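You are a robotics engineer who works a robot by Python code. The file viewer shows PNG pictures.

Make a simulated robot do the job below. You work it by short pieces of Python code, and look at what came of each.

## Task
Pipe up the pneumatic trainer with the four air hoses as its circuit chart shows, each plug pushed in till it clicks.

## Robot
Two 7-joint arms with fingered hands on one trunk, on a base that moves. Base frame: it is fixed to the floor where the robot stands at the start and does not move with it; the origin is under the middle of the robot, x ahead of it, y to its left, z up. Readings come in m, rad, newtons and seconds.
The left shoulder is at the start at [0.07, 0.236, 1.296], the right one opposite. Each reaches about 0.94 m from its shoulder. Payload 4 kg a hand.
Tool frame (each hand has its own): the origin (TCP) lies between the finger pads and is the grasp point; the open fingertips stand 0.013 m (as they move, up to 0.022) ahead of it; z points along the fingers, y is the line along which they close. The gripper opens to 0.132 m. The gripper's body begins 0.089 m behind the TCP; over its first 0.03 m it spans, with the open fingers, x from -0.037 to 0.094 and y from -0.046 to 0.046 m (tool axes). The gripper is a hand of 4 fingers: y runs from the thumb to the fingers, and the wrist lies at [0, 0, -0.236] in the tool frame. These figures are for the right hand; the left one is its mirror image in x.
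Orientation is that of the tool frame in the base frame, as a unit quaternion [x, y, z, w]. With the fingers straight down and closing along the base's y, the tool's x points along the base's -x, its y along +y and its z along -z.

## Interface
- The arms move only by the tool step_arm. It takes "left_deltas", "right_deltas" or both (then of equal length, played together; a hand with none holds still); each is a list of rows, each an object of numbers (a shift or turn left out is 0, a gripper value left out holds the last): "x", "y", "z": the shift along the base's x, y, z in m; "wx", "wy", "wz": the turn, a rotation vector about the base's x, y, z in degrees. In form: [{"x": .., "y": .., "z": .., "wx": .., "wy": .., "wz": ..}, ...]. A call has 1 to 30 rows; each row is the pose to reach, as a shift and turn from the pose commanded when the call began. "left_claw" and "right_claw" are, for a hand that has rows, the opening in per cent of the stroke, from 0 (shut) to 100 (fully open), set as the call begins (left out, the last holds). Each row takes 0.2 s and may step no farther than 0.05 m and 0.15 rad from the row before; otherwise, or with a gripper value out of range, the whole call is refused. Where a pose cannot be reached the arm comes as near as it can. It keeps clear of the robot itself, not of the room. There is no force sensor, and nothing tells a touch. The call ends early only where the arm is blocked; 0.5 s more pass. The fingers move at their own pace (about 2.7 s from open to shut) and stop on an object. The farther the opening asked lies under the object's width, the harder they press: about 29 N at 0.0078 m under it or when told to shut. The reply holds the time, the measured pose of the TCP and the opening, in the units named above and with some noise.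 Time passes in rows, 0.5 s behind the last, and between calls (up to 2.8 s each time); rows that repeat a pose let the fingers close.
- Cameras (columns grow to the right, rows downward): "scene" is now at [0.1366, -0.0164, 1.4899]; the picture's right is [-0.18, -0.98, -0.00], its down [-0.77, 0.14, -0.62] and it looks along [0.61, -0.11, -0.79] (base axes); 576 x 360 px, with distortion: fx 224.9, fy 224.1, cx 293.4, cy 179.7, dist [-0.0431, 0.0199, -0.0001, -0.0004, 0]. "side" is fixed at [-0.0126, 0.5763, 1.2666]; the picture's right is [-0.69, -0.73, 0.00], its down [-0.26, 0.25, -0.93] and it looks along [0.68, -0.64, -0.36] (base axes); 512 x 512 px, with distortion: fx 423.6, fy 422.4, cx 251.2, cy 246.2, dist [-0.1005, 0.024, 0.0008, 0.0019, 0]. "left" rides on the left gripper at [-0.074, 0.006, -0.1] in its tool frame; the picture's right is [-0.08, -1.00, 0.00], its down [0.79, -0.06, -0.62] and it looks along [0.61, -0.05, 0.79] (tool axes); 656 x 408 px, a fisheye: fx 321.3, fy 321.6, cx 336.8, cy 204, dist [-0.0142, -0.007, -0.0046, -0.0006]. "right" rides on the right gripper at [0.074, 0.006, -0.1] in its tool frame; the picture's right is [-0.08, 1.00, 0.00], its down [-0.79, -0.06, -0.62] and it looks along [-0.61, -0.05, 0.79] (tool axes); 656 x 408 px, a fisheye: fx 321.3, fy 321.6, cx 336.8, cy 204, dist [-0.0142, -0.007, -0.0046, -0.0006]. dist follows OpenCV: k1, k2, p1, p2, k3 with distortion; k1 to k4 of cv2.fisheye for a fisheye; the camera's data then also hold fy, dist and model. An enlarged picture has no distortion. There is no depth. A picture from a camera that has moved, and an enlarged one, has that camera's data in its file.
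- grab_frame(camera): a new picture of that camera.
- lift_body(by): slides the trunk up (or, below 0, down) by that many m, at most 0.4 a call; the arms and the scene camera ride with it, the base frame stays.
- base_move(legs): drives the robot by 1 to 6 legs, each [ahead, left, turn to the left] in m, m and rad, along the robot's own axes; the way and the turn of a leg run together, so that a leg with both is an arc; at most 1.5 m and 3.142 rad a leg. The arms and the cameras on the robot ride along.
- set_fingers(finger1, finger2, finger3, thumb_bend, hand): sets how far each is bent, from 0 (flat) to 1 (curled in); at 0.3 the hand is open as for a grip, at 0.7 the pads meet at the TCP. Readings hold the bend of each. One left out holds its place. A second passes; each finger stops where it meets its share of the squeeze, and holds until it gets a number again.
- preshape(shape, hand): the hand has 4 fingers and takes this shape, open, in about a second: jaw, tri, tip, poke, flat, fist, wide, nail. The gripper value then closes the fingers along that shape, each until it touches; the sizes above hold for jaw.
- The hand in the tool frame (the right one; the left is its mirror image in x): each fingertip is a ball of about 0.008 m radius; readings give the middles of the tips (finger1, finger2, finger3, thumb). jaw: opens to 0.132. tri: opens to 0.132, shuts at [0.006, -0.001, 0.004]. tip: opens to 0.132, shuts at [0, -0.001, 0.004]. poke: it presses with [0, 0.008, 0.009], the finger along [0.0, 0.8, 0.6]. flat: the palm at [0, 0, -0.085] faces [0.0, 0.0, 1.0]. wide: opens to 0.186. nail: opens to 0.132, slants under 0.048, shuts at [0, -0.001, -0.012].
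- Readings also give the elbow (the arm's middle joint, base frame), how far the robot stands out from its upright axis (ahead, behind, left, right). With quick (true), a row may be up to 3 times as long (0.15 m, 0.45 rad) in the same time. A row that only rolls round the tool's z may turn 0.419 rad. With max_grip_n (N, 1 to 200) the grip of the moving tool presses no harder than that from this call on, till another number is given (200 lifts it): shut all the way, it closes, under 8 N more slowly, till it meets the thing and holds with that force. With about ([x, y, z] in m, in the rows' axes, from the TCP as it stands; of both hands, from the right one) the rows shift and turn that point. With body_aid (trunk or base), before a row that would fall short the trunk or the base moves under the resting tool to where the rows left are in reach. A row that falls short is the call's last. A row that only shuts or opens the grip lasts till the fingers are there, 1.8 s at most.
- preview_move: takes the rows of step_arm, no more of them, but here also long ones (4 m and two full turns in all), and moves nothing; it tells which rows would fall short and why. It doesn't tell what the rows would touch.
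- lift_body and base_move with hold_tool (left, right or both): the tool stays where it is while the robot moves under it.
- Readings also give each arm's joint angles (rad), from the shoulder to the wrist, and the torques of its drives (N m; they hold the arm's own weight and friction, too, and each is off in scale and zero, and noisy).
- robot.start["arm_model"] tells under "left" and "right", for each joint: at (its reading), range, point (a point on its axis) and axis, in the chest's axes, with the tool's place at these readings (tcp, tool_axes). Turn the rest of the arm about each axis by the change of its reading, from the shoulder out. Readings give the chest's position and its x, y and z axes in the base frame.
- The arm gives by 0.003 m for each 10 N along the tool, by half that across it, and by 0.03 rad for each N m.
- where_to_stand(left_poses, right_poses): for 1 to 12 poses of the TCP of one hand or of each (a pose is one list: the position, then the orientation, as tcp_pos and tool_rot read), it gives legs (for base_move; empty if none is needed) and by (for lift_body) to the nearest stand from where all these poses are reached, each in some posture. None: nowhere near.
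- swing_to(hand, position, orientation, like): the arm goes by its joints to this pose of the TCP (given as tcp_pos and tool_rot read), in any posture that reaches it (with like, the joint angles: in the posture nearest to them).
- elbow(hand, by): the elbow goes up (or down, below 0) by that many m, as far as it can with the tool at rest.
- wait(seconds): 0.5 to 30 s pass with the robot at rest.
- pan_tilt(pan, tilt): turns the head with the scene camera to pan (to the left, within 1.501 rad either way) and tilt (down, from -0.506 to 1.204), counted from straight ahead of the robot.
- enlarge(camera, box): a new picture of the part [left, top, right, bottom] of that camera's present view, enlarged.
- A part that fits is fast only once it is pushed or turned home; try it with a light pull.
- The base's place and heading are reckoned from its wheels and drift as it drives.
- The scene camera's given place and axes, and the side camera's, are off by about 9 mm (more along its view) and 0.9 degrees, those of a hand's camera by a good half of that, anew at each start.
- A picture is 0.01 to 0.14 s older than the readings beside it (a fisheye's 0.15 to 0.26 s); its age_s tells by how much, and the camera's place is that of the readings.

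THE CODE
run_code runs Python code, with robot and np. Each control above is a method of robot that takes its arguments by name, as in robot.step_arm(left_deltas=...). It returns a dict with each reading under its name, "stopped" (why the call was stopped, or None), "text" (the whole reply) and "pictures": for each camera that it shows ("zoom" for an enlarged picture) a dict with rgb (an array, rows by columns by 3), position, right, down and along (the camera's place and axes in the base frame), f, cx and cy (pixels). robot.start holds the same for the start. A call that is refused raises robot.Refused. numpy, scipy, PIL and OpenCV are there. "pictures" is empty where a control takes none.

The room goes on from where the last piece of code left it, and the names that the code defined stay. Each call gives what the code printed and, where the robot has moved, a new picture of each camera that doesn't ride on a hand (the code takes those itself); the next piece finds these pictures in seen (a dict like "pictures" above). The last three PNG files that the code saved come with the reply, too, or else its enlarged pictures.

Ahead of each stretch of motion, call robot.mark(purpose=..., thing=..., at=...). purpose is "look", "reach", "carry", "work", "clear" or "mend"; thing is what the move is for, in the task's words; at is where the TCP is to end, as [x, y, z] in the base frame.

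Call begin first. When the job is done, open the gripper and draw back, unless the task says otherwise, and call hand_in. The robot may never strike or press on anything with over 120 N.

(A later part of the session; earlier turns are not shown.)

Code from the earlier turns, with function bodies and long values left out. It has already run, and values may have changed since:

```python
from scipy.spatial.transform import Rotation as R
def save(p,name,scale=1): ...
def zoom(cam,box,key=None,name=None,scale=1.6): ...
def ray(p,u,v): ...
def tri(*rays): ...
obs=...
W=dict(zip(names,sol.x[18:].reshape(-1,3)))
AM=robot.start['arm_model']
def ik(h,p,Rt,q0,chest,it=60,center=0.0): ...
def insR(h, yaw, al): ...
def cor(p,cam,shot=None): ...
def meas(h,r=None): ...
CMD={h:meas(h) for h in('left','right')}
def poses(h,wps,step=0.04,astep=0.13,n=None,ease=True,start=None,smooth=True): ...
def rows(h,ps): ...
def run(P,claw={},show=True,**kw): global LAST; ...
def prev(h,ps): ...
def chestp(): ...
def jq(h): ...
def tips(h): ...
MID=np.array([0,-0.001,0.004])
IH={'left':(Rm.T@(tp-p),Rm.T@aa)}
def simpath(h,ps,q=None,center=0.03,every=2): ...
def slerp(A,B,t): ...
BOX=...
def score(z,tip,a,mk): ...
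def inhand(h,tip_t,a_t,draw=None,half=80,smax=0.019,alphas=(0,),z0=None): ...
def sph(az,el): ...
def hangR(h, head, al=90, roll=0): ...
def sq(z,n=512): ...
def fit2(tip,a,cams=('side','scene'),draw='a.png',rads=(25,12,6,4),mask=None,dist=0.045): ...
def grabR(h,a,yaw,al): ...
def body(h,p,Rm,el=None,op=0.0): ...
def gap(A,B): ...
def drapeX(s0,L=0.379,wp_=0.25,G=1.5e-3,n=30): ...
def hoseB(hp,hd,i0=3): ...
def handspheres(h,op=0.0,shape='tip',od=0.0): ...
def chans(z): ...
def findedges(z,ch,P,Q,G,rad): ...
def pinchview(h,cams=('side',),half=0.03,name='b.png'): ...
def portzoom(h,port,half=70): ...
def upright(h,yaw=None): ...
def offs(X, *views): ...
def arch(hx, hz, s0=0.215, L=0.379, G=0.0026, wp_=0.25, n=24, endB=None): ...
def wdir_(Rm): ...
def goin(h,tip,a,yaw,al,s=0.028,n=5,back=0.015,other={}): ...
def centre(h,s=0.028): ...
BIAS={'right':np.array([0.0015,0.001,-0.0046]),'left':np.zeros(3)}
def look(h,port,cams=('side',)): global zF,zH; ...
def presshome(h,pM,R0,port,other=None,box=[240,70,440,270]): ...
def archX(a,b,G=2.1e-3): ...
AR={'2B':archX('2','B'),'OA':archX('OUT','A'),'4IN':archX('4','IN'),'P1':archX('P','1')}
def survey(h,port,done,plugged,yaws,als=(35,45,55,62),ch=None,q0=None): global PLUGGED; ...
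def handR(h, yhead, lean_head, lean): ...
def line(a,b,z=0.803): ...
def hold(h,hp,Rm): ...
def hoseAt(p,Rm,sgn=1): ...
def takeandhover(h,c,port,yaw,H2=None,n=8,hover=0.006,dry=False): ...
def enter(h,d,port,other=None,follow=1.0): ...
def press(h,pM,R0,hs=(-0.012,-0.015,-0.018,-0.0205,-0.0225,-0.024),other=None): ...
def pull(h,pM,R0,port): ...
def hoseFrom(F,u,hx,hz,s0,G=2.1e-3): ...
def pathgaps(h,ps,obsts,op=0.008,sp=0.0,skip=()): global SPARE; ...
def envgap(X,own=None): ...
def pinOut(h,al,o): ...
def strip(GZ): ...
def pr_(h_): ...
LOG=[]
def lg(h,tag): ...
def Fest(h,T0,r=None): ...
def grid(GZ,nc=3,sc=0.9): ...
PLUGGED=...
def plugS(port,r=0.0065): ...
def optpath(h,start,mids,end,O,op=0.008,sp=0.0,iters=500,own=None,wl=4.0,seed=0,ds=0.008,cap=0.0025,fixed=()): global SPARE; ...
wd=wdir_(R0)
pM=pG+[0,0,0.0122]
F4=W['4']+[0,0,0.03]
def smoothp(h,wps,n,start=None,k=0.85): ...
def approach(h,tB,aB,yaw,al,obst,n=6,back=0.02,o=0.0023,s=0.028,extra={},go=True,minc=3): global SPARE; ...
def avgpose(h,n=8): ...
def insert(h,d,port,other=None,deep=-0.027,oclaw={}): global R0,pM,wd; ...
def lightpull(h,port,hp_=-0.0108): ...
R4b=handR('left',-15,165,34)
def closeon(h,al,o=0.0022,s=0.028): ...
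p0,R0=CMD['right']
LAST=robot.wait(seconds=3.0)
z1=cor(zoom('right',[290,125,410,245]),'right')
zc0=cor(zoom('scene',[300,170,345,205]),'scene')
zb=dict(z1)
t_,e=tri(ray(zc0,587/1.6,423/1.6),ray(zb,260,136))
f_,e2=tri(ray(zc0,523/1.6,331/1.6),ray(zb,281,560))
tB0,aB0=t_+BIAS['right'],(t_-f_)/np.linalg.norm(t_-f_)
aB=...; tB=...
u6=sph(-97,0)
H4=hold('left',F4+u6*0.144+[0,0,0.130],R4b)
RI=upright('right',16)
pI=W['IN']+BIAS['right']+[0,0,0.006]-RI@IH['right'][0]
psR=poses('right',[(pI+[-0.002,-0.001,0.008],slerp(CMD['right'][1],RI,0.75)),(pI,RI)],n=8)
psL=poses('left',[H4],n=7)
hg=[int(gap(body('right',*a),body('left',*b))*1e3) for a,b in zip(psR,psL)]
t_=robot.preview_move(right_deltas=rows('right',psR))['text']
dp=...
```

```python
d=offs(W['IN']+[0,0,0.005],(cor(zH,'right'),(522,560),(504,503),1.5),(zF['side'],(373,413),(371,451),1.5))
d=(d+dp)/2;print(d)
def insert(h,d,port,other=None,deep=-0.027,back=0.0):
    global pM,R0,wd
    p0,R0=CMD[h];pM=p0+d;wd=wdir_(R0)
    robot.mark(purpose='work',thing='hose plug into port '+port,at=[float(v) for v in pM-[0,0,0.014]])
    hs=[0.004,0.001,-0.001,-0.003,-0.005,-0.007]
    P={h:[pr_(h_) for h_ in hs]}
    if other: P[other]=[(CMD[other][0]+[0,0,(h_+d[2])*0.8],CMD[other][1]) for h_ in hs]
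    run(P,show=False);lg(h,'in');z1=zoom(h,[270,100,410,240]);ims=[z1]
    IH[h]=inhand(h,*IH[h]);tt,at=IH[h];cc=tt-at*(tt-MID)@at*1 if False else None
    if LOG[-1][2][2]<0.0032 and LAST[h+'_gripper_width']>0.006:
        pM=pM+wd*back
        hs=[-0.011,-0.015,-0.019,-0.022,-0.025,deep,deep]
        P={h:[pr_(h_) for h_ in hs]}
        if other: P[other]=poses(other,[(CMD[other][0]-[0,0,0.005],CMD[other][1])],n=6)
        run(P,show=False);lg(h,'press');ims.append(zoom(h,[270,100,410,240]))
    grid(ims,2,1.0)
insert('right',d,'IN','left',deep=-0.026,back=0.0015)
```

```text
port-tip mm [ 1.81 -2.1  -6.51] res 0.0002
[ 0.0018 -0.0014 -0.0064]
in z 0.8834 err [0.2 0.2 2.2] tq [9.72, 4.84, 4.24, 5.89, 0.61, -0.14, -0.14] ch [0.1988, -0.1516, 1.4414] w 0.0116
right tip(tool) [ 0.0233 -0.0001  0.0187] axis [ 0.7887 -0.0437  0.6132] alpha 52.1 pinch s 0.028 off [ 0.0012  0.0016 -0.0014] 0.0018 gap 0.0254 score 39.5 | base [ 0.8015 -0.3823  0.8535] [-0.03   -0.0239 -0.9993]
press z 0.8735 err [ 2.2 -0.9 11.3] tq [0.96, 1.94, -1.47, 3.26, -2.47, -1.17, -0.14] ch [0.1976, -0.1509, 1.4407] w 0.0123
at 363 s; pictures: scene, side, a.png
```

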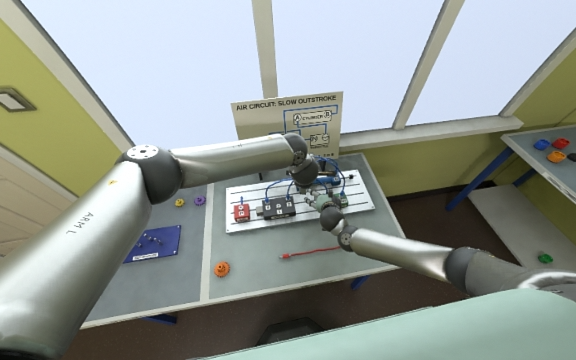

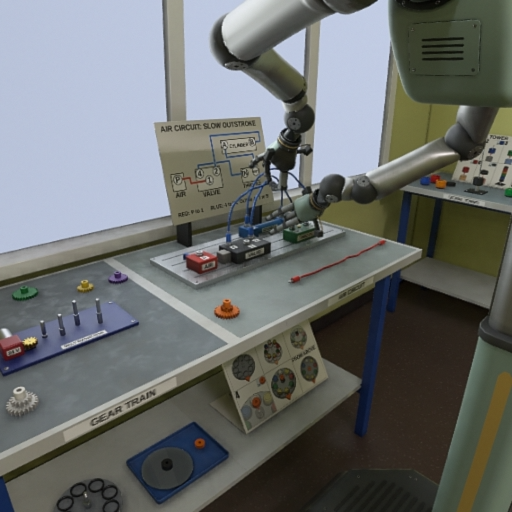

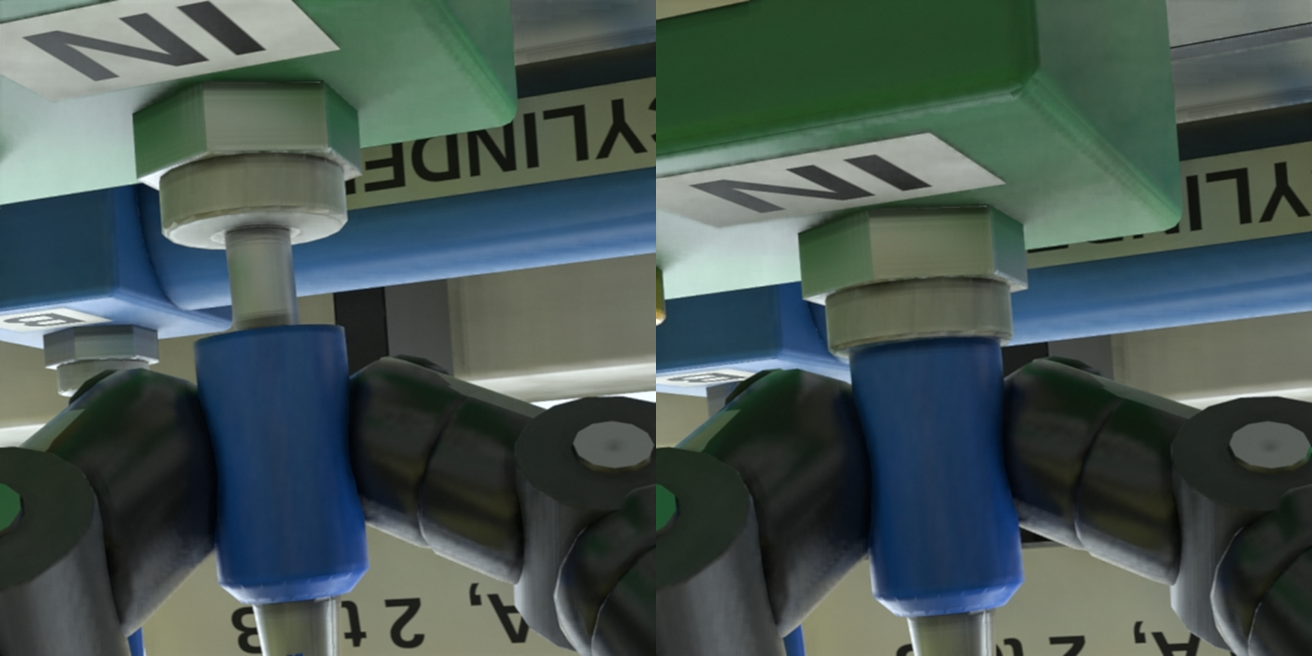

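```python
z1=lightpull('right','IN');PLUGGED.add('IN')
print([k for k in W if 'fer' in k or 'tip' in k])
zs=cor(zoom('side',[280,225,400,300]),'side');save(zs,'b.png',1.5);save(z1,'a.png',1.0)
print(AM['left'].keys(),np.array(AM['left']['point'])[0]+chestp())
for y in (-0.365,-0.41):
  for dz in (0,-0.08,-0.15):
    out=[]
    for yh,lh,ln in ((0,180,1),(0,90,10),(0,90,20),(-15,165,1),(180,0,1)):
        RN_=handR('left',yh,lh,ln);p_=np.array([0.61,y,0.795])
        q,e,m,el=ik('left',p_,RN_,np.array([1.2,0.1,-1.7,1.0,-0.8,-0.5,2.5 if abs(yh)<90 else -0.6]),chestp()+[0,0,dz],center=0.15)
        out.append('%s e%.3f m%.2f'%(q.round(1),e,m))
    print(y,dz);print('   '+'\n   '.join(out))
```

```text
pull z 0.8751 err [ 1.  -1.5 -2.3] tq [14.29, 3.72, 6.45, 9.77, 1.87, 0.79, -0.18] ch [0.2016, -0.1512, 1.4387] w 0.0119
['redL_tip', 'redL_fer', 'redR_tip', 'redR_fer', 'b1R_tip', 'b1R_fer', 'b1L_tip', 'b1L_fer', 'b2R_tip', 'b2R_fer', 'b2L_tip', 'b2L_fer', 'b3R_tip', 'b3R_fer', 'b3L_tip', 'b3L_fer']
dict_keys(['at', 'range', 'point', 'axis', 'slides', 'tcp', 'tool_axes']) [0.2676 0.0124 1.439 ]
-0.365 0
   [ 0.7 -0.4 -1.9  0.  -1.  -0.1  2.1] e0.258 m0.00
   [ 0.6 -0.3 -1.   0.6 -0.7 -0.9  1.7] e0.000 m0.06
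   [ 0.6 -0.2 -1.1  0.8 -0.8 -0.7  1.8] e0.000 m0.19
   [ 0.7 -0.4 -1.9  0.  -1.  -0.1  1.8] e0.255 m0.00
   [ 0.8 -0.4 -2.   0.  -1.1 -0.1 -0.9] e0.263 m0.00
-0.365 -0.08
   [ 0.6 -0.4 -0.9  0.8 -0.9 -1.4  1.8] e0.018 m0.00
   [ 0.6 -0.3 -1.   0.9 -1.1 -1.1  2.1] e0.000 m0.10
   [ 0.6 -0.2 -1.1  1.1 -1.1 -0.9  2.1] e0.000 m0.25
   [ 0.6 -0.4 -0.9  0.7 -1.  -1.3  1.7] e0.023 m0.00
   [ 0.7 -0.4 -1.   0.6 -1.1 -1.2 -1.1] e0.051 m0.00
-0.365 -0.15
   [ 1.  -0.4 -1.3  0.8 -1.5 -0.8  2.7] e0.040 m0.00
   [ 0.9 -0.3 -1.3  1.  -1.4 -0.7  2.7] e0.000 m0.08
   [ 0.8 -0.1 -1.2  1.2 -1.3 -0.7  2.5] e0.000 m0.19
   [ 1.1 -0.4 -1.5  0.8 -1.4 -0.6  2.5] e0.035 m0.00
   [ 1.2 -0.4 -1.7  0.8 -1.4 -0.2 -0.3] e0.054 m0.00
-0.41 0
   [ 0.6 -0.4 -1.   0.3 -0.5 -1.1  1.6] e0.233 m0.00
   [ 0.8 -0.4 -1.8  0.  -0.9 -0.1  2.1] e0.236 m0.00
   [ 0.6 -0.4 -1.   0.5 -0.6 -0.7  1.6] e0.000 m0.02
   [ 0.7 -0.4 -1.   0.2 -0.4 -1.   1.2] e0.203 m0.00
   [ 0.6 -0.4 -0.8  0.3 -0.3 -1.1 -1.9] e0.226 m0.00
-0.41 -0.08
   [ 0.6 -0.4 -0.9  0.7 -0.6 -1.4  1.5] e0.113 m0.00
   [ 0.6 -0.4 -0.9  0.7 -0.9 -1.1  1.8] e0.025 m0.00
   [ 0.6 -0.3 -1.   0.9 -1.  -0.9  2. ] e0.000 m0.11
   [ 0.6 -0.4 -0.9  0.6 -0.7 -1.3  1.4] e0.115 m0.00
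   [ 1.  -0.4 -1.8  0.2 -1.2 -0.3 -0.6] e0.158 m0.00
-0.41 -0.15
   [ 0.6 -0.4 -0.7  0.7 -1.1 -1.5  2. ] e0.139 m0.00
   [ 0.8 -0.4 -1.   0.8 -1.3 -1.   2.3] e0.029 m0.00
   [ 0.7 -0.3 -1.1  1.  -1.2 -0.9  2.3] e0.000 m0.13
   [ 0.8 -0.4 -0.9  0.6 -1.3 -1.2  2.1] e0.145 m0.00
   [ 1.  -0.4 -1.3  0.5 -1.4 -0.7 -0.6] e0.166 m0.00
at 364 s; pictures: scene, side, b.png, a.png
```

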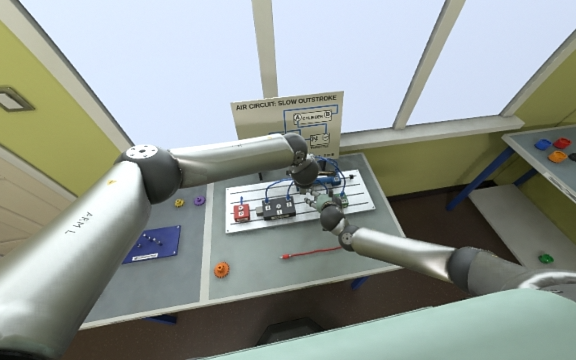

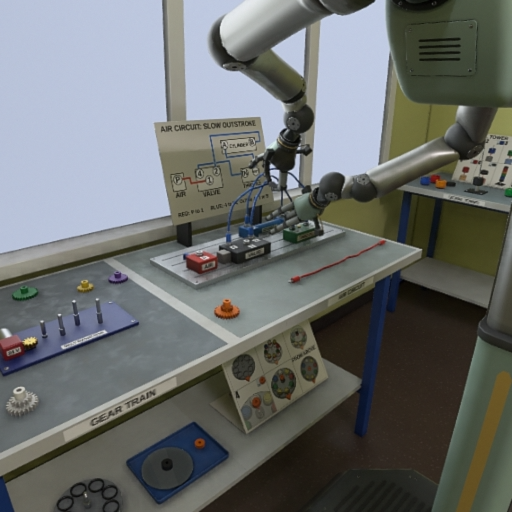

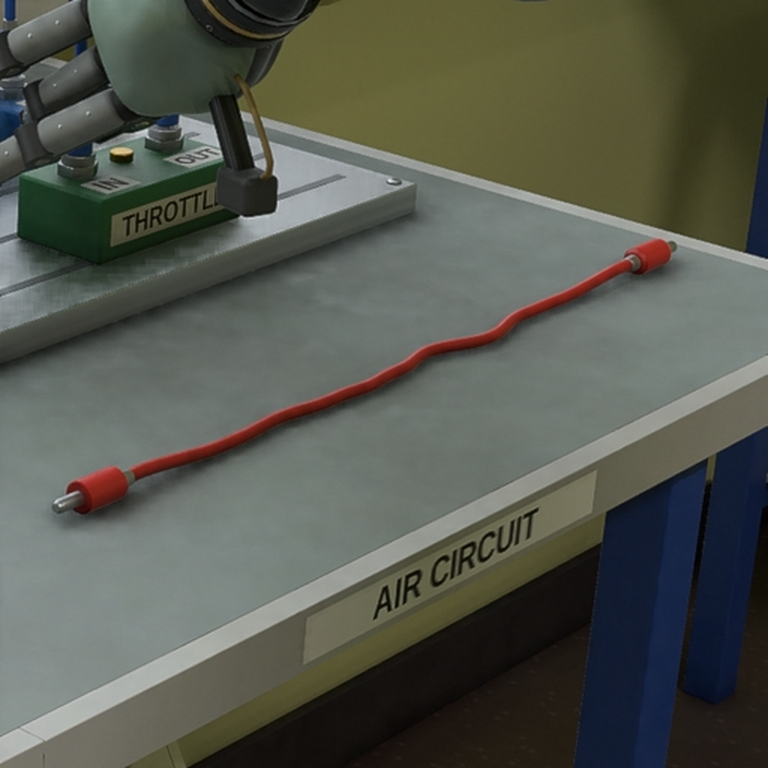

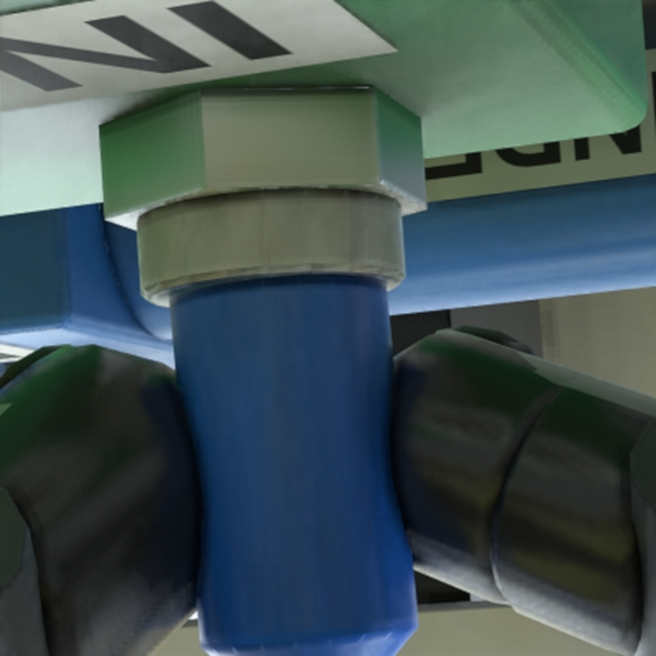

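```python
OBL=np.vstack([AR['2B'],AR['OA'],AR['4IN']]+[plugS(k,0.007) for k in PLUGGED])
def envg2(B,own=None):
    Bx=dict(BOX)
    for k in obs:
        if k!=own: Bx['port'+k]=(W[k]-[.009,.009,.02],W[k]+[.009,.009,0.0])
    lo=np.array([v[0] for v in Bx.values()]);hi=np.array([v[1] for v in Bx.values()]);P=B[:,None,:3]
    return (np.linalg.norm(np.maximum(np.maximum(lo-P,P-hi),0),axis=2)-B[:,3:4]).min()
qLm=jq('right')*np.array([1,1,1,1,1,1,1]);print(AM['left']['at'],AM['right']['at'])
for h in ('left','right'):
  for port in ('1','P'):
    own=AR['P1'][4:] if port=='P' else AR['P1'][:-4]
    for al in (35,42,50):
        out=[]
        for yaw in ((-30,-15,0,15,30,45,60,75,90) if h=='left' else (-90,-75,-60,-45,-30,-15,0,15)):
            RI=insR(h,yaw,al);pI=W[port]+[0,0,0.011]-RI@MID
            q,e,m,el=ik(h,pI,RI,np.array([0.5,0.5,-1.1,1.4,0.3,-0.6,-0.6]),chestp(),center=0.15)
            g=[]
            for sp in (0,1.3):
                SPARE=sp;Bd=body(h,pI,RI,el,op=0.008*(sp==0));g.append((envg2(Bd,port),gap(Bd,OBL),gap(Bd,own)))
            g=np.min(g,0)*1e3
            out.append('%d:%d/%d,%d/%s'%(yaw,*g,('%.2f'%m) if e<1e-3 else 'X'))
        print(h[0],port,al,'  '.join(out))
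SPARE=1.3
```

```text
[2.36684, 0.36512, -1.89805, 2.09631, -1.16501, 0.62396, -1.40342] [-0.53285, 2.34084, 0.38868, 2.03802, -1.00828, 0.44192, 0.95522]
l 1 35 -30:8/0,23/0.28  -15:11/9,21/0.40  0:10/18,18/0.51  15:7/9,15/0.60  30:7/-1,10/0.67  45:7/-8,5/0.72  60:11/-12,-1/0.72  75:13/-5,-7/0.68  90:13/0,-28/0.56
l 1 42 -30:7/0,33/0.25  -15:10/10,33/0.39  0:9/18,33/0.52  15:5/10,30/0.64  30:7/0,25/0.72  45:7/-8,20/0.77  60:10/-12,13/0.78  75:13/-3,4/0.72  90:13/0,-26/0.58
l 1 50 -30:4/1,33/0.21  -15:9/11,33/0.35  0:8/18,33/0.50  15:3/11,34/0.64  30:6/1,34/0.75  45:6/-8,33/0.81  60:8/-15,31/0.81  75:12/-8,10/0.75  90:9/1,-25/0.58
l P 35 -30:2/-5,3/0.59  -15:1/-5,9/0.71  0:1/-7,14/0.81  15:1/9,18/0.90  30:3/27,21/0.94  45:13/49,23/0.83  60:13/71,25/0.73  75:13/89,26/0.64  90:13/89,26/0.56
l P 42 -30:1/-6,18/0.59  -15:0/-5,24/0.72  0:0/-7,29/0.84  15:0/10,33/0.94  30:1/29,33/1.01  45:13/51,33/0.99  60:13/73,33/0.85  75:13/89,33/0.71  90:13/89,33/0.55
l P 50 -30:1/-7,33/0.55  -15:-4/-6,33/0.69  0:-2/-4,33/0.84  15:-2/12,33/0.96  30:-1/31,33/1.04  45:11/53,33/1.07  60:13/75,33/0.98  75:13/88,33/0.80  90:13/89,33/0.45
r 1 35 -90:13/-25,26/0.57  -75:13/-11,26/0.66  -60:11/-10,25/0.76  -45:8/-9,24/0.87  -30:7/-2,23/0.83  -15:5/8,21/0.76  0:1/17,18/0.67  15:1/10,14/0.57
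r 1 42 -90:13/-32,33/0.64  -75:13/-8,32/0.75  -60:10/-12,32/0.89  -45:7/-9,32/0.92  -30:7/0,32/0.88  -15:2/9,32/0.80  0:0/18,32/0.69  15:0/11,29/0.56
r 1 50 -90:13/-36,33/0.63  -75:13/-7,33/0.85  -60:9/-15,33/0.95  -45:7/-8,33/0.96  -30:6/0,33/0.91  -15:0/10,32/0.81  0:-2/18,32/0.67  15:-2/12,32/0.53
r P 35 -90:13/1,-29/0.24  -75:13/14,-29/0.41  -60:13/25,-8/0.49  -45:13/36,-1/0.49  -30:13/33,4/0.46  -15:13/38,10/0.38  0:13/46,15/0.28  15:13/55,18/0.16
r P 42 -90:13/-9,-28/0.28  -75:13/4,-27/0.47  -60:13/20,3/0.55  -45:13/31,12/0.55  -30:13/30,19/0.51  -15:13/38,25/0.42  0:13/47,30/0.30  15:13/56,33/0.15
r P 50 -90:3/-36,-27/0.26  -75:8/-5,-27/0.51  -60:13/18,9/0.60  -45:13/26,30/0.60  -30:13/27,34/0.53  -15:13/38,34/0.42  0:13/48,34/0.28  15:13/57,34/0.12
at 364 s; pictures: none, as the robot has not moved
```

```python
pIn=pr_(-0.0138)[0];RIn=CMD['right'][1]
ROu=insR('right',-50,48);pOu=W['OUT']+BIAS['right']+[0,0,0.016]-ROu@pinOut('right',48,0.001);preO=(pOu+wdir_(ROu)*0.028+[0,0,0.004],ROu)
wO=optpath('right',(pIn,RIn),[(pIn+wdir_(RIn)*0.028+[0,0,0.006],RIn),(np.array([0.755,-0.42,0.89]),slerp(RIn,ROu,0.55))],preO,OBL,iters=500,ds=0.006,wl=5.0)
psR=poses('right',wO,start=(pIn,RIn),n=12);pathgaps('right',psR,{'all':OBL},skip=('portIN','portOUT'))
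pl,Rl=CMD['left'];RLW=insR('left',10,42);pLW=np.array([0.655,-0.03,0.935])
wL=[(pl-Rl[:,2]*0.05+[0,0,0.02],Rl),(np.array([0.73,-0.17,1.07]),slerp(Rl,RLW,0.35)),(pLW,RLW)]
psL=poses('left',wL,n=16);simpath('left',psL,every=3);prev('left',psL)
pathgaps('left',psL,{'2B':AR['2B'],'OA':AR['OA'],'4IN':AR['4IN']},op=0.012)
print([int(gap(body('right',*a),body('left',*b))*1e3) for a,b in zip(psR+[psR[-1]]*4,psL)])
print(max(R.from_matrix(a[1]@b[1].T).magnitude() for a,b in zip(psR[1:],psR)),max(R.from_matrix(a[1]@b[1].T).magnitude() for a,b in zip(psL[1:],psL)))
```

```text
cost -0.13 [[0.8, -0.382, 0.874], [0.771, -0.369, 0.887], [0.751, -0.442, 0.886], [0.779, -0.472, 0.881]]
all [10, 22, 24, 26, 25, 27, 28, 27, 26, 24, 22, 21]
right clear: [('thr', 19, 'f2', 11), ('valve', 19, 'f1', 0), ('port2', 33, 'f3', 0), ('board', 49, 'f1', 0), ('table', 63, 'f1', 11)]
0 [ 1.3  -0.04 -1.69  1.29 -1.02 -0.72  2.45] e 0.0 m 0.36 [0.6  0.04 1.34]
3 [ 1.31  0.07 -1.58  1.57 -1.3  -0.83  2.5 ] e 0.0 m 0.16 [0.6  0.08 1.35]
6 [ 1.41  0.25 -1.72  1.9  -1.34 -0.83  2.39] e 0.0 m 0.12 [0.61 0.14 1.38]
9 [ 1.46  0.36 -1.9   2.08 -1.26 -0.93  2.13] e 0.0 m 0.21 [0.6  0.18 1.39]
12 [ 1.38  0.53 -2.08  2.14 -0.84 -1.13  1.44] e 0.0 m 0.37 [0.57 0.24 1.37]
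15 [ 1.46  0.46 -2.56  2.08 -0.02 -1.16  0.74] e 0.0 m 0.01 [0.58 0.22 1.38]
every row is in reach
left fingertips at the last pose, as now bent (base frame): [[0.625, -0.108, 0.918], [0.647, -0.036, 0.943], [0.659, -0.114, 0.949], [0.649, -0.018, 0.945]]
2B [26, 61, 81, 94, 110, 128, 143, 151, 157, 164, 167, 170, 175, 182, 192, 198]
OA [55, 80, 101, 110, 125, 143, 161, 177, 194, 210, 223, 237, 253, 272, 293, 302]
4IN [13, 32, 52, 60, 69, 82, 96, 108, 115, 119, 120, 124, 132, 145, 161, 168]
left clear: [('hub', 110, 'th', 15), ('port2', 111, 'th', 0), ('gear', 119, 'th', 15), ('table', 120, 'f1', 15), ('board', 128, 'th', 15)]
[58, 76, 95, 105, 141, 185, 217, 228, 237, 244, 252, 259, 266, 276, 283, 286]
0.11225870431182955 0.11537551905137554
at 364 s; pictures: scene, side
```

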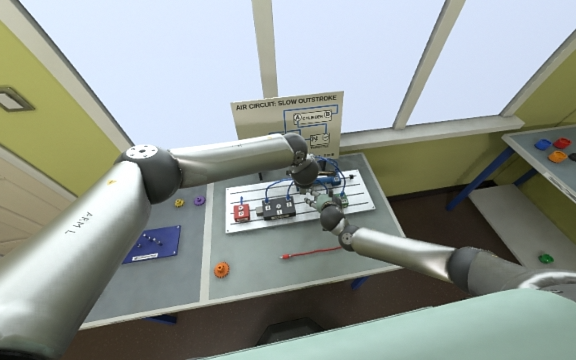

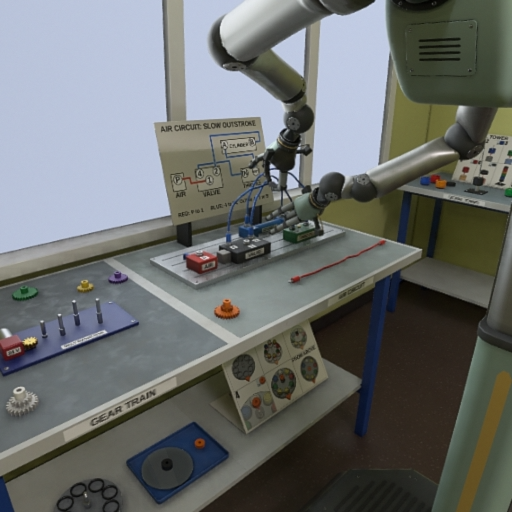

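```python
robot.mark(purpose='clear',thing='third blue hose',at=[float(v) for v in wO[0][0]])
run({'right':[(pIn,RIn)]*4,'left':[(pl,Rl)]*4},{'right':22,'left':26},show=False);print(LAST['right_gripper_width'],LAST['left_gripper_width']);z1=zoom('right',[285,125,385,225])
if LAST['right_gripper_width']>0.024 and LAST['left_gripper_width']>0.018:
    robot.mark(purpose='reach',thing='plug in OUT',at=[float(v) for v in pOu])
    run({'right':psR,'left':psL})
    p_,R_=meas('right');tipw=W['OUT']+BIAS['right']-[0,0,0.012]
    IH['right']=inhand('right',R_.T@(tipw-p_),R_.T@[0,0,-1.],draw='a.png',smax=1)
    save(z1,'b.png',0.8);save(zoom('side',[215,150,335,260]),'c.png',1.5)
```

```text
0.0287 0.0343
right tcp [ 0.7794 -0.4716  0.8821] err mm [0.2 0.4 1.3] rot err [ 0.12 -0.1  -0.13] w 0.0283 
  q [0.592, 0.99, -1.187, 1.248, -0.375, 0.325, -0.806] elbow [0.3953, -0.6595, 1.2709] 
  tq [13.98, 11.04, 7.09, 2.96, 0.91, 0.47, -0.15] chest [0.1993, -0.1501, 1.4392]
left tcp [ 0.6539 -0.0285  0.9345] err mm [-1.1  1.5 -0.5] rot err [0.13 0.14 0.1 ] w 0.0343 
  q [1.464, 0.456, -2.564, 2.082, -0.023, -1.166, 0.752] elbow [0.5805, 0.2224, 1.3811] 
  tq [15.11, -0.21, 4.39, 3.73, 0.8, -0.43, 0.11] chest [0.1993, -0.1501, 1.4392]
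right tip(tool) [ 0.0059 -0.0008  0.047 ] axis [0.7672 0.0023 0.6414] alpha 50.1 pinch s 0.0318 off [-0.0185 -0.0005  0.0221] 0.0289 gap 0.0471 score 51.5 | base [ 0.8001 -0.4483  0.8463] [-0.0237 -0.0245 -0.9994]
at 370 s; pictures: scene, side, a.png, b.png, c.png
```

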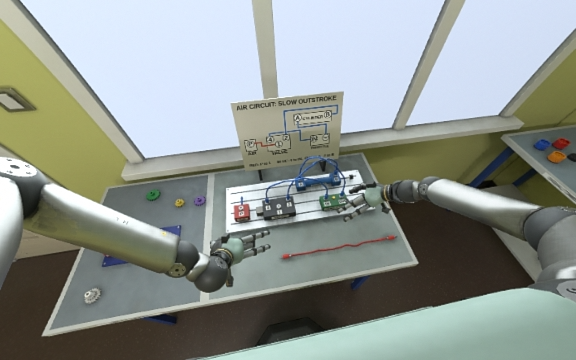

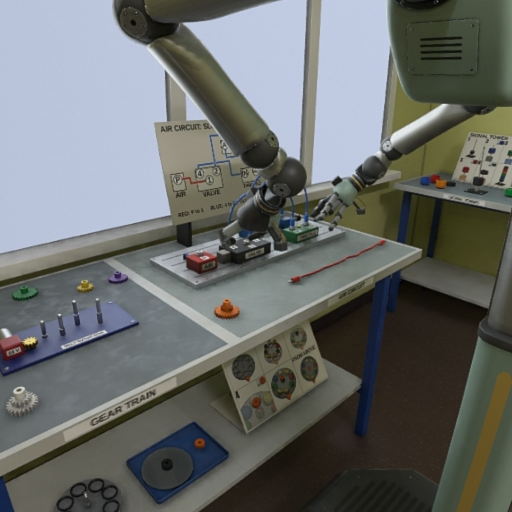

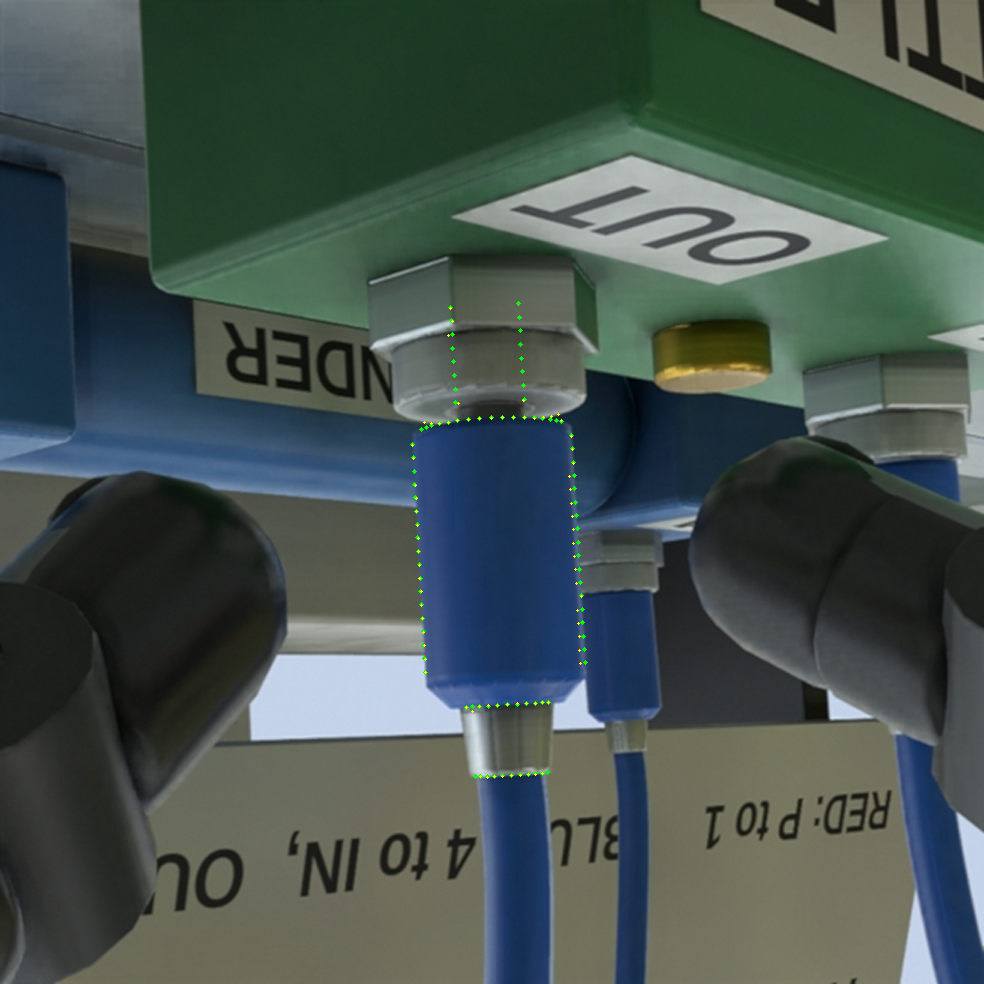

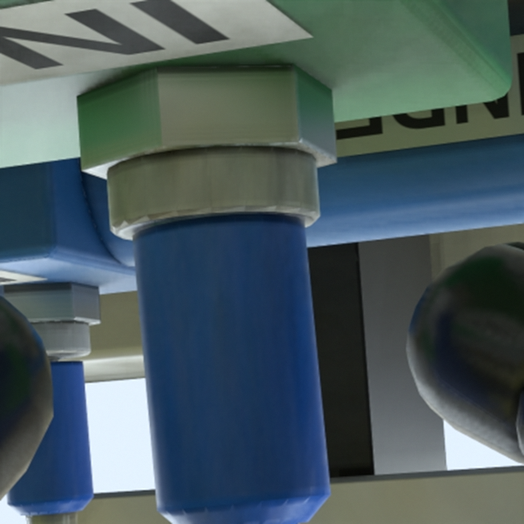

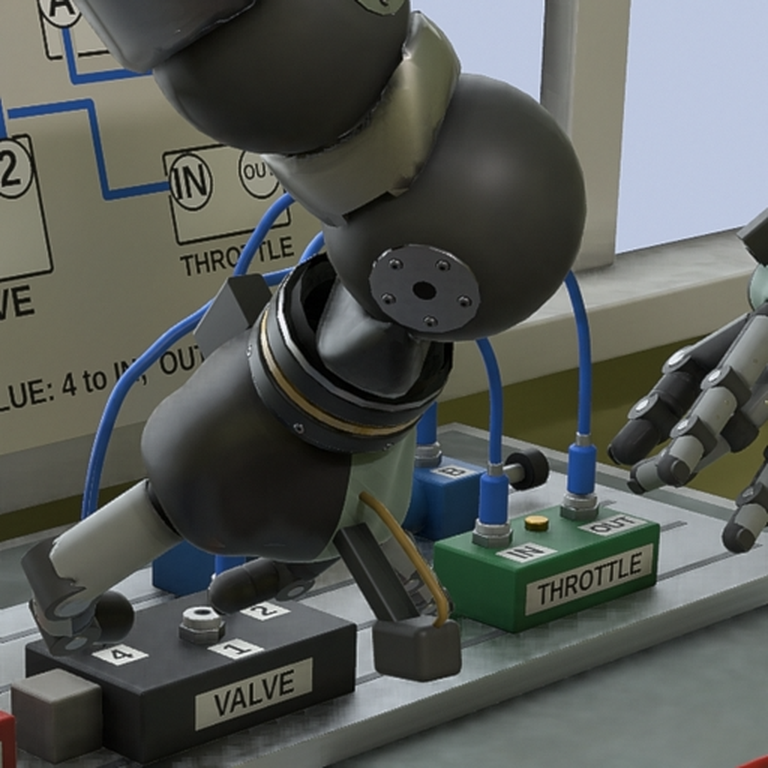

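```python
def regrip(h,al,o=0.001,n=4):
    tt,at=IH[h];p0,R0=CMD[h];c_=tt-at*0.028-pinOut(h,al,o);pG=p0+R0@c_
    psR=poses(h,[(pG,R0)],n=n);pathgaps(h,psR,{'all':OBL},skip=tuple('port'+k for k in PLUGGED))
    run({h:psR+[psR[-1]]});IH[h]=inhand(h,tt-c_,at,draw='a.png',smax=1)
regrip('right',50)
```

```text
all [17, 11, 7, 7]
right clear: [('thr', 13, 'th', 3), ('board', 48, 'th', 3), ('cyl', 57, 'th', 3), ('table', 59, 'f1', 3), ('rod', 69, 'th', 3)]
right tcp [ 0.7965 -0.4509  0.8751] err mm [-0.5  0.  -1. ] rot err [ 0.12 -0.1  -0.13] w 0.0283 
  q [0.623, 0.923, -1.194, 1.201, -0.391, 0.3, -0.812] elbow [0.4093, -0.6439, 1.2563] 
  tq [15.04, 11.21, 7.18, 3.73, 0.96, 0.42, -0.16] chest [0.1997, -0.1501, 1.4392]
right tip(tool) [ 0.0185 -0.001   0.0239] axis [ 0.75   -0.0023  0.6615] alpha 48.6 pinch s 0.0267 off [-0.0016 -0.0006  0.0018] 0.0023 gap 0.0471 score 49.0 | base [ 0.8008 -0.4473  0.8454] [-0.0031 -0.0073 -1.    ]
at 371 s; pictures: scene, side, a.png
```

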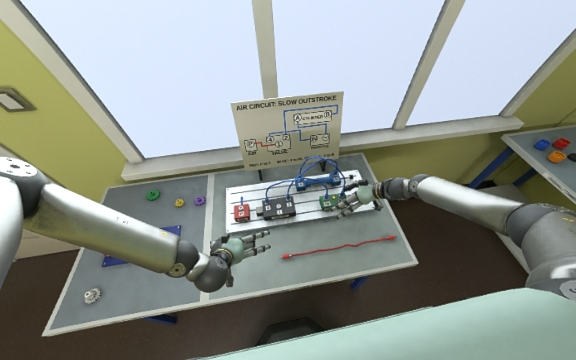

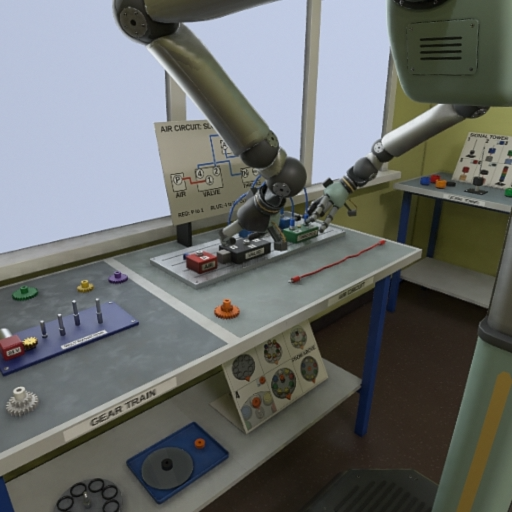

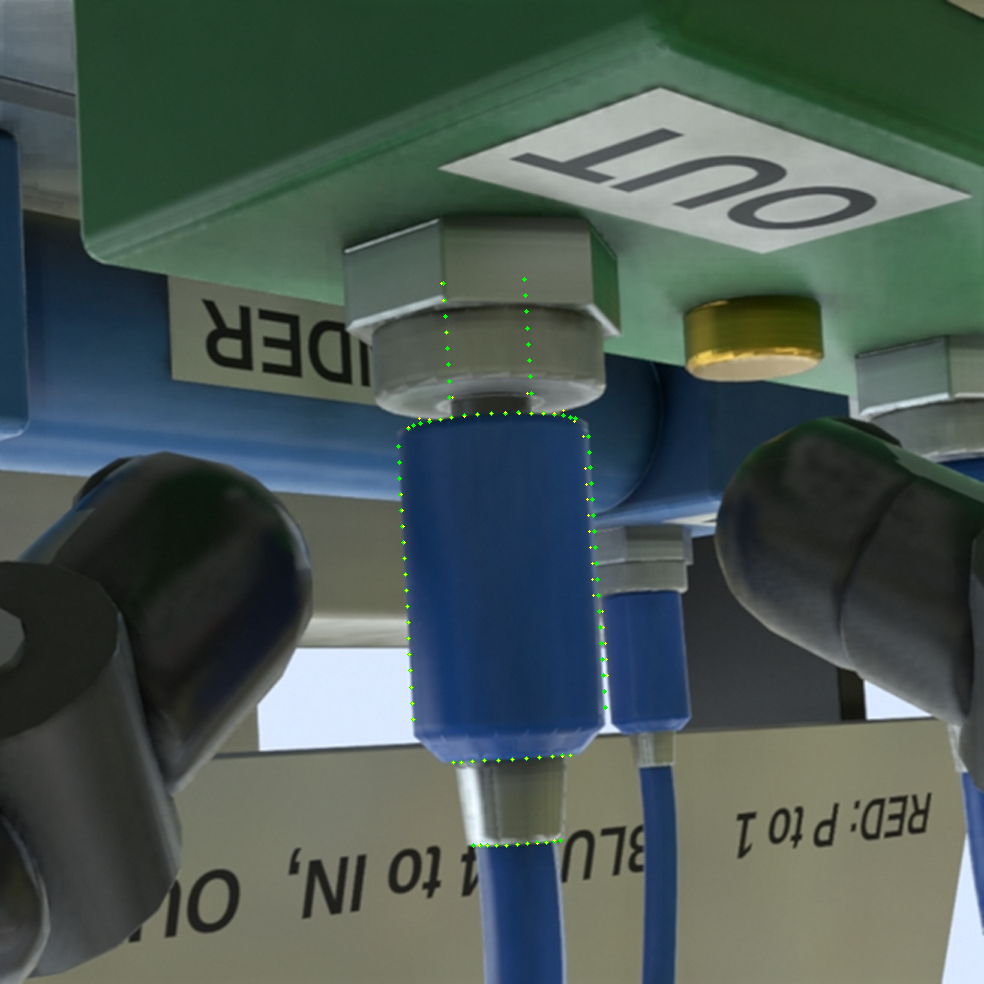

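```python
def repress(h,port,al,gap0,o=0.001,deep=-0.027):
    global pM,R0,wd
    closeon(h,al,o=o);pG,R0=CMD[h];wd=wdir_(R0);pM=pG+[0,0,0.014-gap0]
    tt,at=IH[h];off=tt-at*((tt-MID)@at)-MID
    if np.hypot(off[0],off[2])<0.0035 and LAST[h+'_gripper_width']>0.007:
        robot.mark(purpose='work',thing='plug in port '+port+', press home',at=[float(v) for v in pG-[0,0,gap0]])
        run({h:[pr_(h_) for h_ in (-0.016,-0.020,-0.024,deep,deep)]},show=False);lg(h,'press');save(zoom(h,[285,125,385,225]),'b.png',1.0)
repress('right','OUT',49,0.002)
```

```text
right tip(tool) [ 0.0185 -0.0009  0.0237] axis [ 0.7512 -0.0015  0.6601] alpha 48.7 pinch s 0.0266 off [-0.0015 -0.0005  0.0017] 0.0022 gap 0.0471 score 49.5 | base [ 0.8006 -0.4474  0.8454] [-0.0049 -0.0082 -1.    ]
[-1.8695 -0.1086 -0.0137]
right tcp [ 0.7989 -0.4505  0.8772] err mm [ 1.  -0.4 -0.3] rot err [ 0.07 -0.01 -0.11] w 0.0087 
  q [0.627, 0.922, -1.194, 1.203, -0.396, 0.298, -0.808] elbow [0.4101, -0.6453, 1.2586] 
  tq [15.0, 10.52, 7.71, 3.57, 1.09, 0.58, -0.18] chest [0.1994, -0.1504, 1.4402]
tool [[0.0225, 0.0973, -0.0074], [0.0004, 0.0117, 0.005], [-0.023, 0.0961, -0.0071], [0.0, -0.013, 0.0021]] [0.07, 0.68, 0.08, 0.67]
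base [[0.7112, -0.4035, 0.8655], [0.7922, -0.4403, 0.8736], [0.7319, -0.3809, 0.8991], [0.8098, -0.4577, 0.8758]]
right tip(tool) [0.021  0.0001 0.0222] axis [ 0.7481 -0.004   0.6636] alpha 48.4 pinch s 0.0281 off [-0.      0.0008  0.    ] 0.0 gap 0.0247 score 34.0 | base [ 0.8004 -0.4485  0.8467] [-0.0016 -0.007  -1.    ]
press z 0.8725 err [ 1.9 -0.  10. ] tq [6.34, 8.99, 0.59, -0.89, -1.32, -2.2, -0.23] ch [0.196, -0.1501, 1.4408] w 0.0099
at 374 s; pictures: scene, side, a.png, b.png
```

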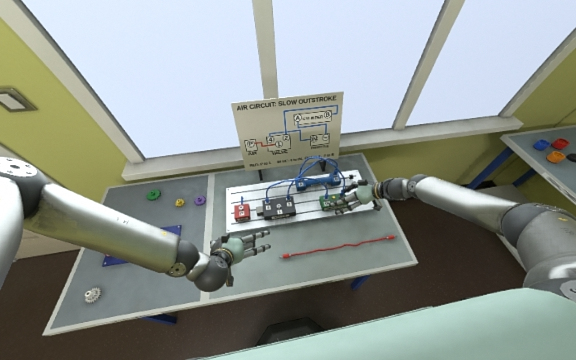

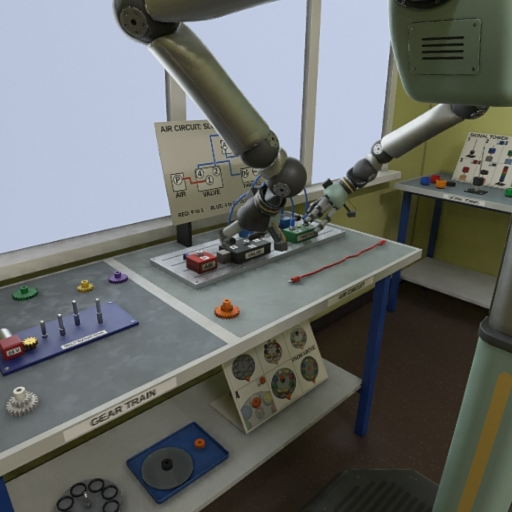

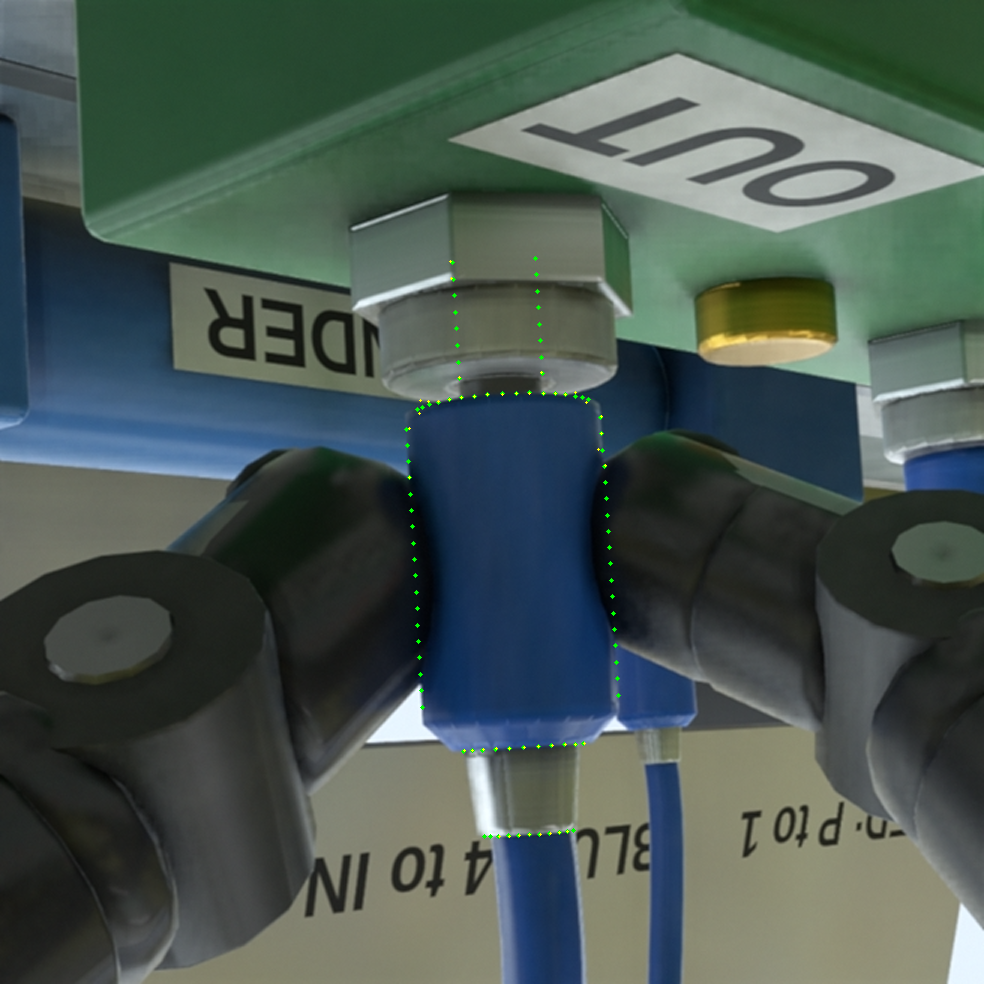

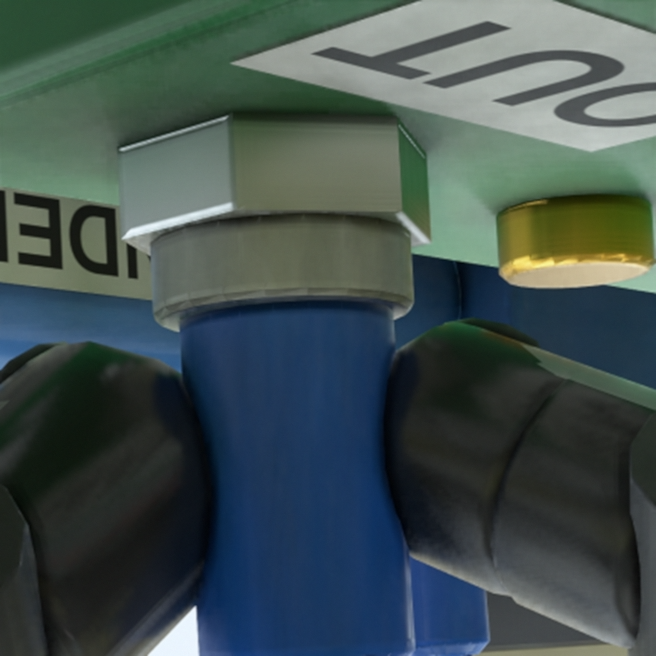

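```python
pOn=pr_(0.8738-pM[2])[0];ROn=CMD['right'][1]
best=[]
for yaw,al in ((-40,48),(-46,50),(-44,56)):
    RB=insR('right',yaw,al);pB=W['B']+BIAS['right']+[0,0,0.0155]-RB@pinOut('right',al,0.001)
    q,e,m,el=ik('right',pB,RB,jq('right'),chestp(),center=0.15);print(yaw,al,q.round(2),round(e,4),round(m,2))
    wB=optpath('right',(pOn,ROn),[(pOn+wdir_(ROn)*0.028+[0,0,0.008],ROn),(np.array([0.82,-0.545,0.895]),insR('right',-52,48)),(np.array([0.885,-0.52,0.895]),RB),(pB+wdir_(RB)*0.022+[0.004,-0.004,0.008],RB)],(pB,RB),OBL,iters=900,ds=0.006,wl=5.0)
    psR=poses('right',wB,start=(pOn,ROn),step=0.012);pathgaps('right',psR,{'all':OBL},skip=('portB','portOUT'));best.append((yaw,al,wB))
    print([np.degrees(R.from_matrix(Rm@RB.T).as_rotvec()).round(0).tolist() for _,Rm in wB])
```

```text
-40 48 [ 0.83  0.6  -1.19  0.64 -0.48  0.36 -0.82] 0.0 0.61
cost 1.04 [[0.798, -0.45, 0.874], [0.779, -0.473, 0.892], [0.871, -0.549, 0.911], [0.907, -0.532, 0.908], [0.9, -0.469, 0.886], [0.911, -0.458, 0.876]]
all [7, 9, 16, 23, 23, 25, 29, 35, 41, 39, 32, 27, 24, 23, 19, 21, 22, 20, 15, 14, 13, 10, 8, 8, 5, 7]
right clear: [('portIN', 5, 'f1', 23), ('thr', 12, 'f1', 25), ('cyl', 14, 'th', 25), ('rod', 21, 'th', 25), ('chart', 42, 'th', 25)]
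[[1.0, 2.0, 12.0], [2.0, 2.0, 11.0], [0.0, 7.0, -6.0], [0.0, 7.0, -5.0], [0.0, 0.0, 0.0]]
-46 50 [ 0.91  0.52 -1.45  0.44 -0.37  0.63 -0.74] 0.0001 0.41
cost 1.92 [[0.798, -0.45, 0.874], [0.781, -0.47, 0.886], [0.865, -0.549, 0.895], [0.921, -0.526, 0.895], [0.907, -0.482, 0.886], [0.912, -0.459, 0.876]]
all [7, 10, 19, 20, 22, 26, 31, 38, 44, 38, 32, 27, 23, 19, 16, 19, 24, 25, 24, 17, 13, 8, 4, 3, 3, 7]
right clear: [('thr', 5, 'f1', 23), ('portIN', 9, 'f1', 24), ('cyl', 14, 'th', 25), ('rod', 22, 'th', 25), ('board', 38, 'f1', 22)]
[[-1.0, 0.0, 5.0], [1.0, -2.0, 4.0], [1.0, -8.0, -2.0], [1.0, -10.0, -5.0], [0.0, 0.0, 0.0]]
-44 56 [ 0.85  0.53 -1.37  0.44 -0.27  0.68 -0.73] 0.0001 0.4
cost 1.32 [[0.798, -0.45, 0.874], [0.78, -0.47, 0.889], [0.86, -0.549, 0.915], [0.913, -0.528, 0.912], [0.904, -0.469, 0.9], [0.911, -0.459, 0.876]]
all [7, 9, 17, 20, 22, 26, 31, 38, 46, 41, 35, 30, 27, 22, 18, 19, 24, 23, 20, 14, 13, 11, 8, 8, 7, 4, 6]
right clear: [('portIN', 6, 'f1', 24), ('thr', 7, 'f1', 26), ('cyl', 14, 'th', 26), ('rod', 21, 'th', 26), ('board', 36, 'cam', 26)]
[[-3.0, 7.0, 5.0], [-2.0, 8.0, 5.0], [-2.0, 11.0, -2.0], [-3.0, 8.0, -3.0], [0.0, 0.0, 0.0]]
at 374 s; pictures: none, as the robot has not moved
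```

```python
yaw,al,wB=best[0];RB=wB[-1][1];pB=wB[-1][0]
psR=poses('right',wB[:-1],start=(pOn,ROn),n=13)
SPARE=0;mg=min(min(gap(body('right',*a,op=0.008),OBL),envg2(body('right',*a,op=0.008))) for a in psR[1:]);SPARE=1.3
t_=robot.preview_move(right_deltas=rows('right',psR))['text'];print(t_[:40],mg)
if t_.startswith('every') and mg>0.004:
    robot.mark(purpose='clear',thing='plug in OUT',at=[float(v) for v in wB[0][0]])
    run({'right':[pr_(-0.021),(pOn,ROn)]},show=False)
    run({'right':[(pOn,ROn)]*4},{'right':22},show=False);z1=zoom('right',[285,125,385,225]);print(LAST['right_gripper_width'])
    robot.mark(purpose='reach',thing='plug in port B',at=[float(v) for v in pB])
    run({'right':psR+[psR[-1]]})
    p_,R_=meas('right');tipw=W['B']+BIAS['right']-[0,0,0.0125]
    IH['right']=inhand('right',R_.T@(tipw-p_),R_.T@[0,0,-1.],draw='a.png',smax=1);save(z1,'b.png',0.8)
```

```text
every row is in reach
right fingertips a 0.007714870970262455
0.03
right tcp [ 0.9014 -0.4674  0.8872] err mm [1.2 1.7 0.8] rot err [-0.14  0.45 -0.3 ] w 0.03 
  q [0.822, 0.7, -1.157, 0.852, -0.569, 0.187, -0.653] elbow [0.4818, -0.5853, 1.2545] 
  tq [19.18, 6.79, 5.94, 3.99, 1.02, 0.44, -0.2] chest [0.1995, -0.1498, 1.4397]
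right tip(tool) [ 0.0146 -0.001   0.0429] axis [ 0.7034 -0.0656  0.7077] alpha 44.8 pinch s 0.0376 off [-0.0118  0.0022  0.012 ] 0.0168 gap 0.0469 score 58.5 | base [ 0.9149 -0.4555  0.8455] [-0.049  -0.0173 -0.9986]
at 380 s; pictures: scene, side, a.png, b.png
```

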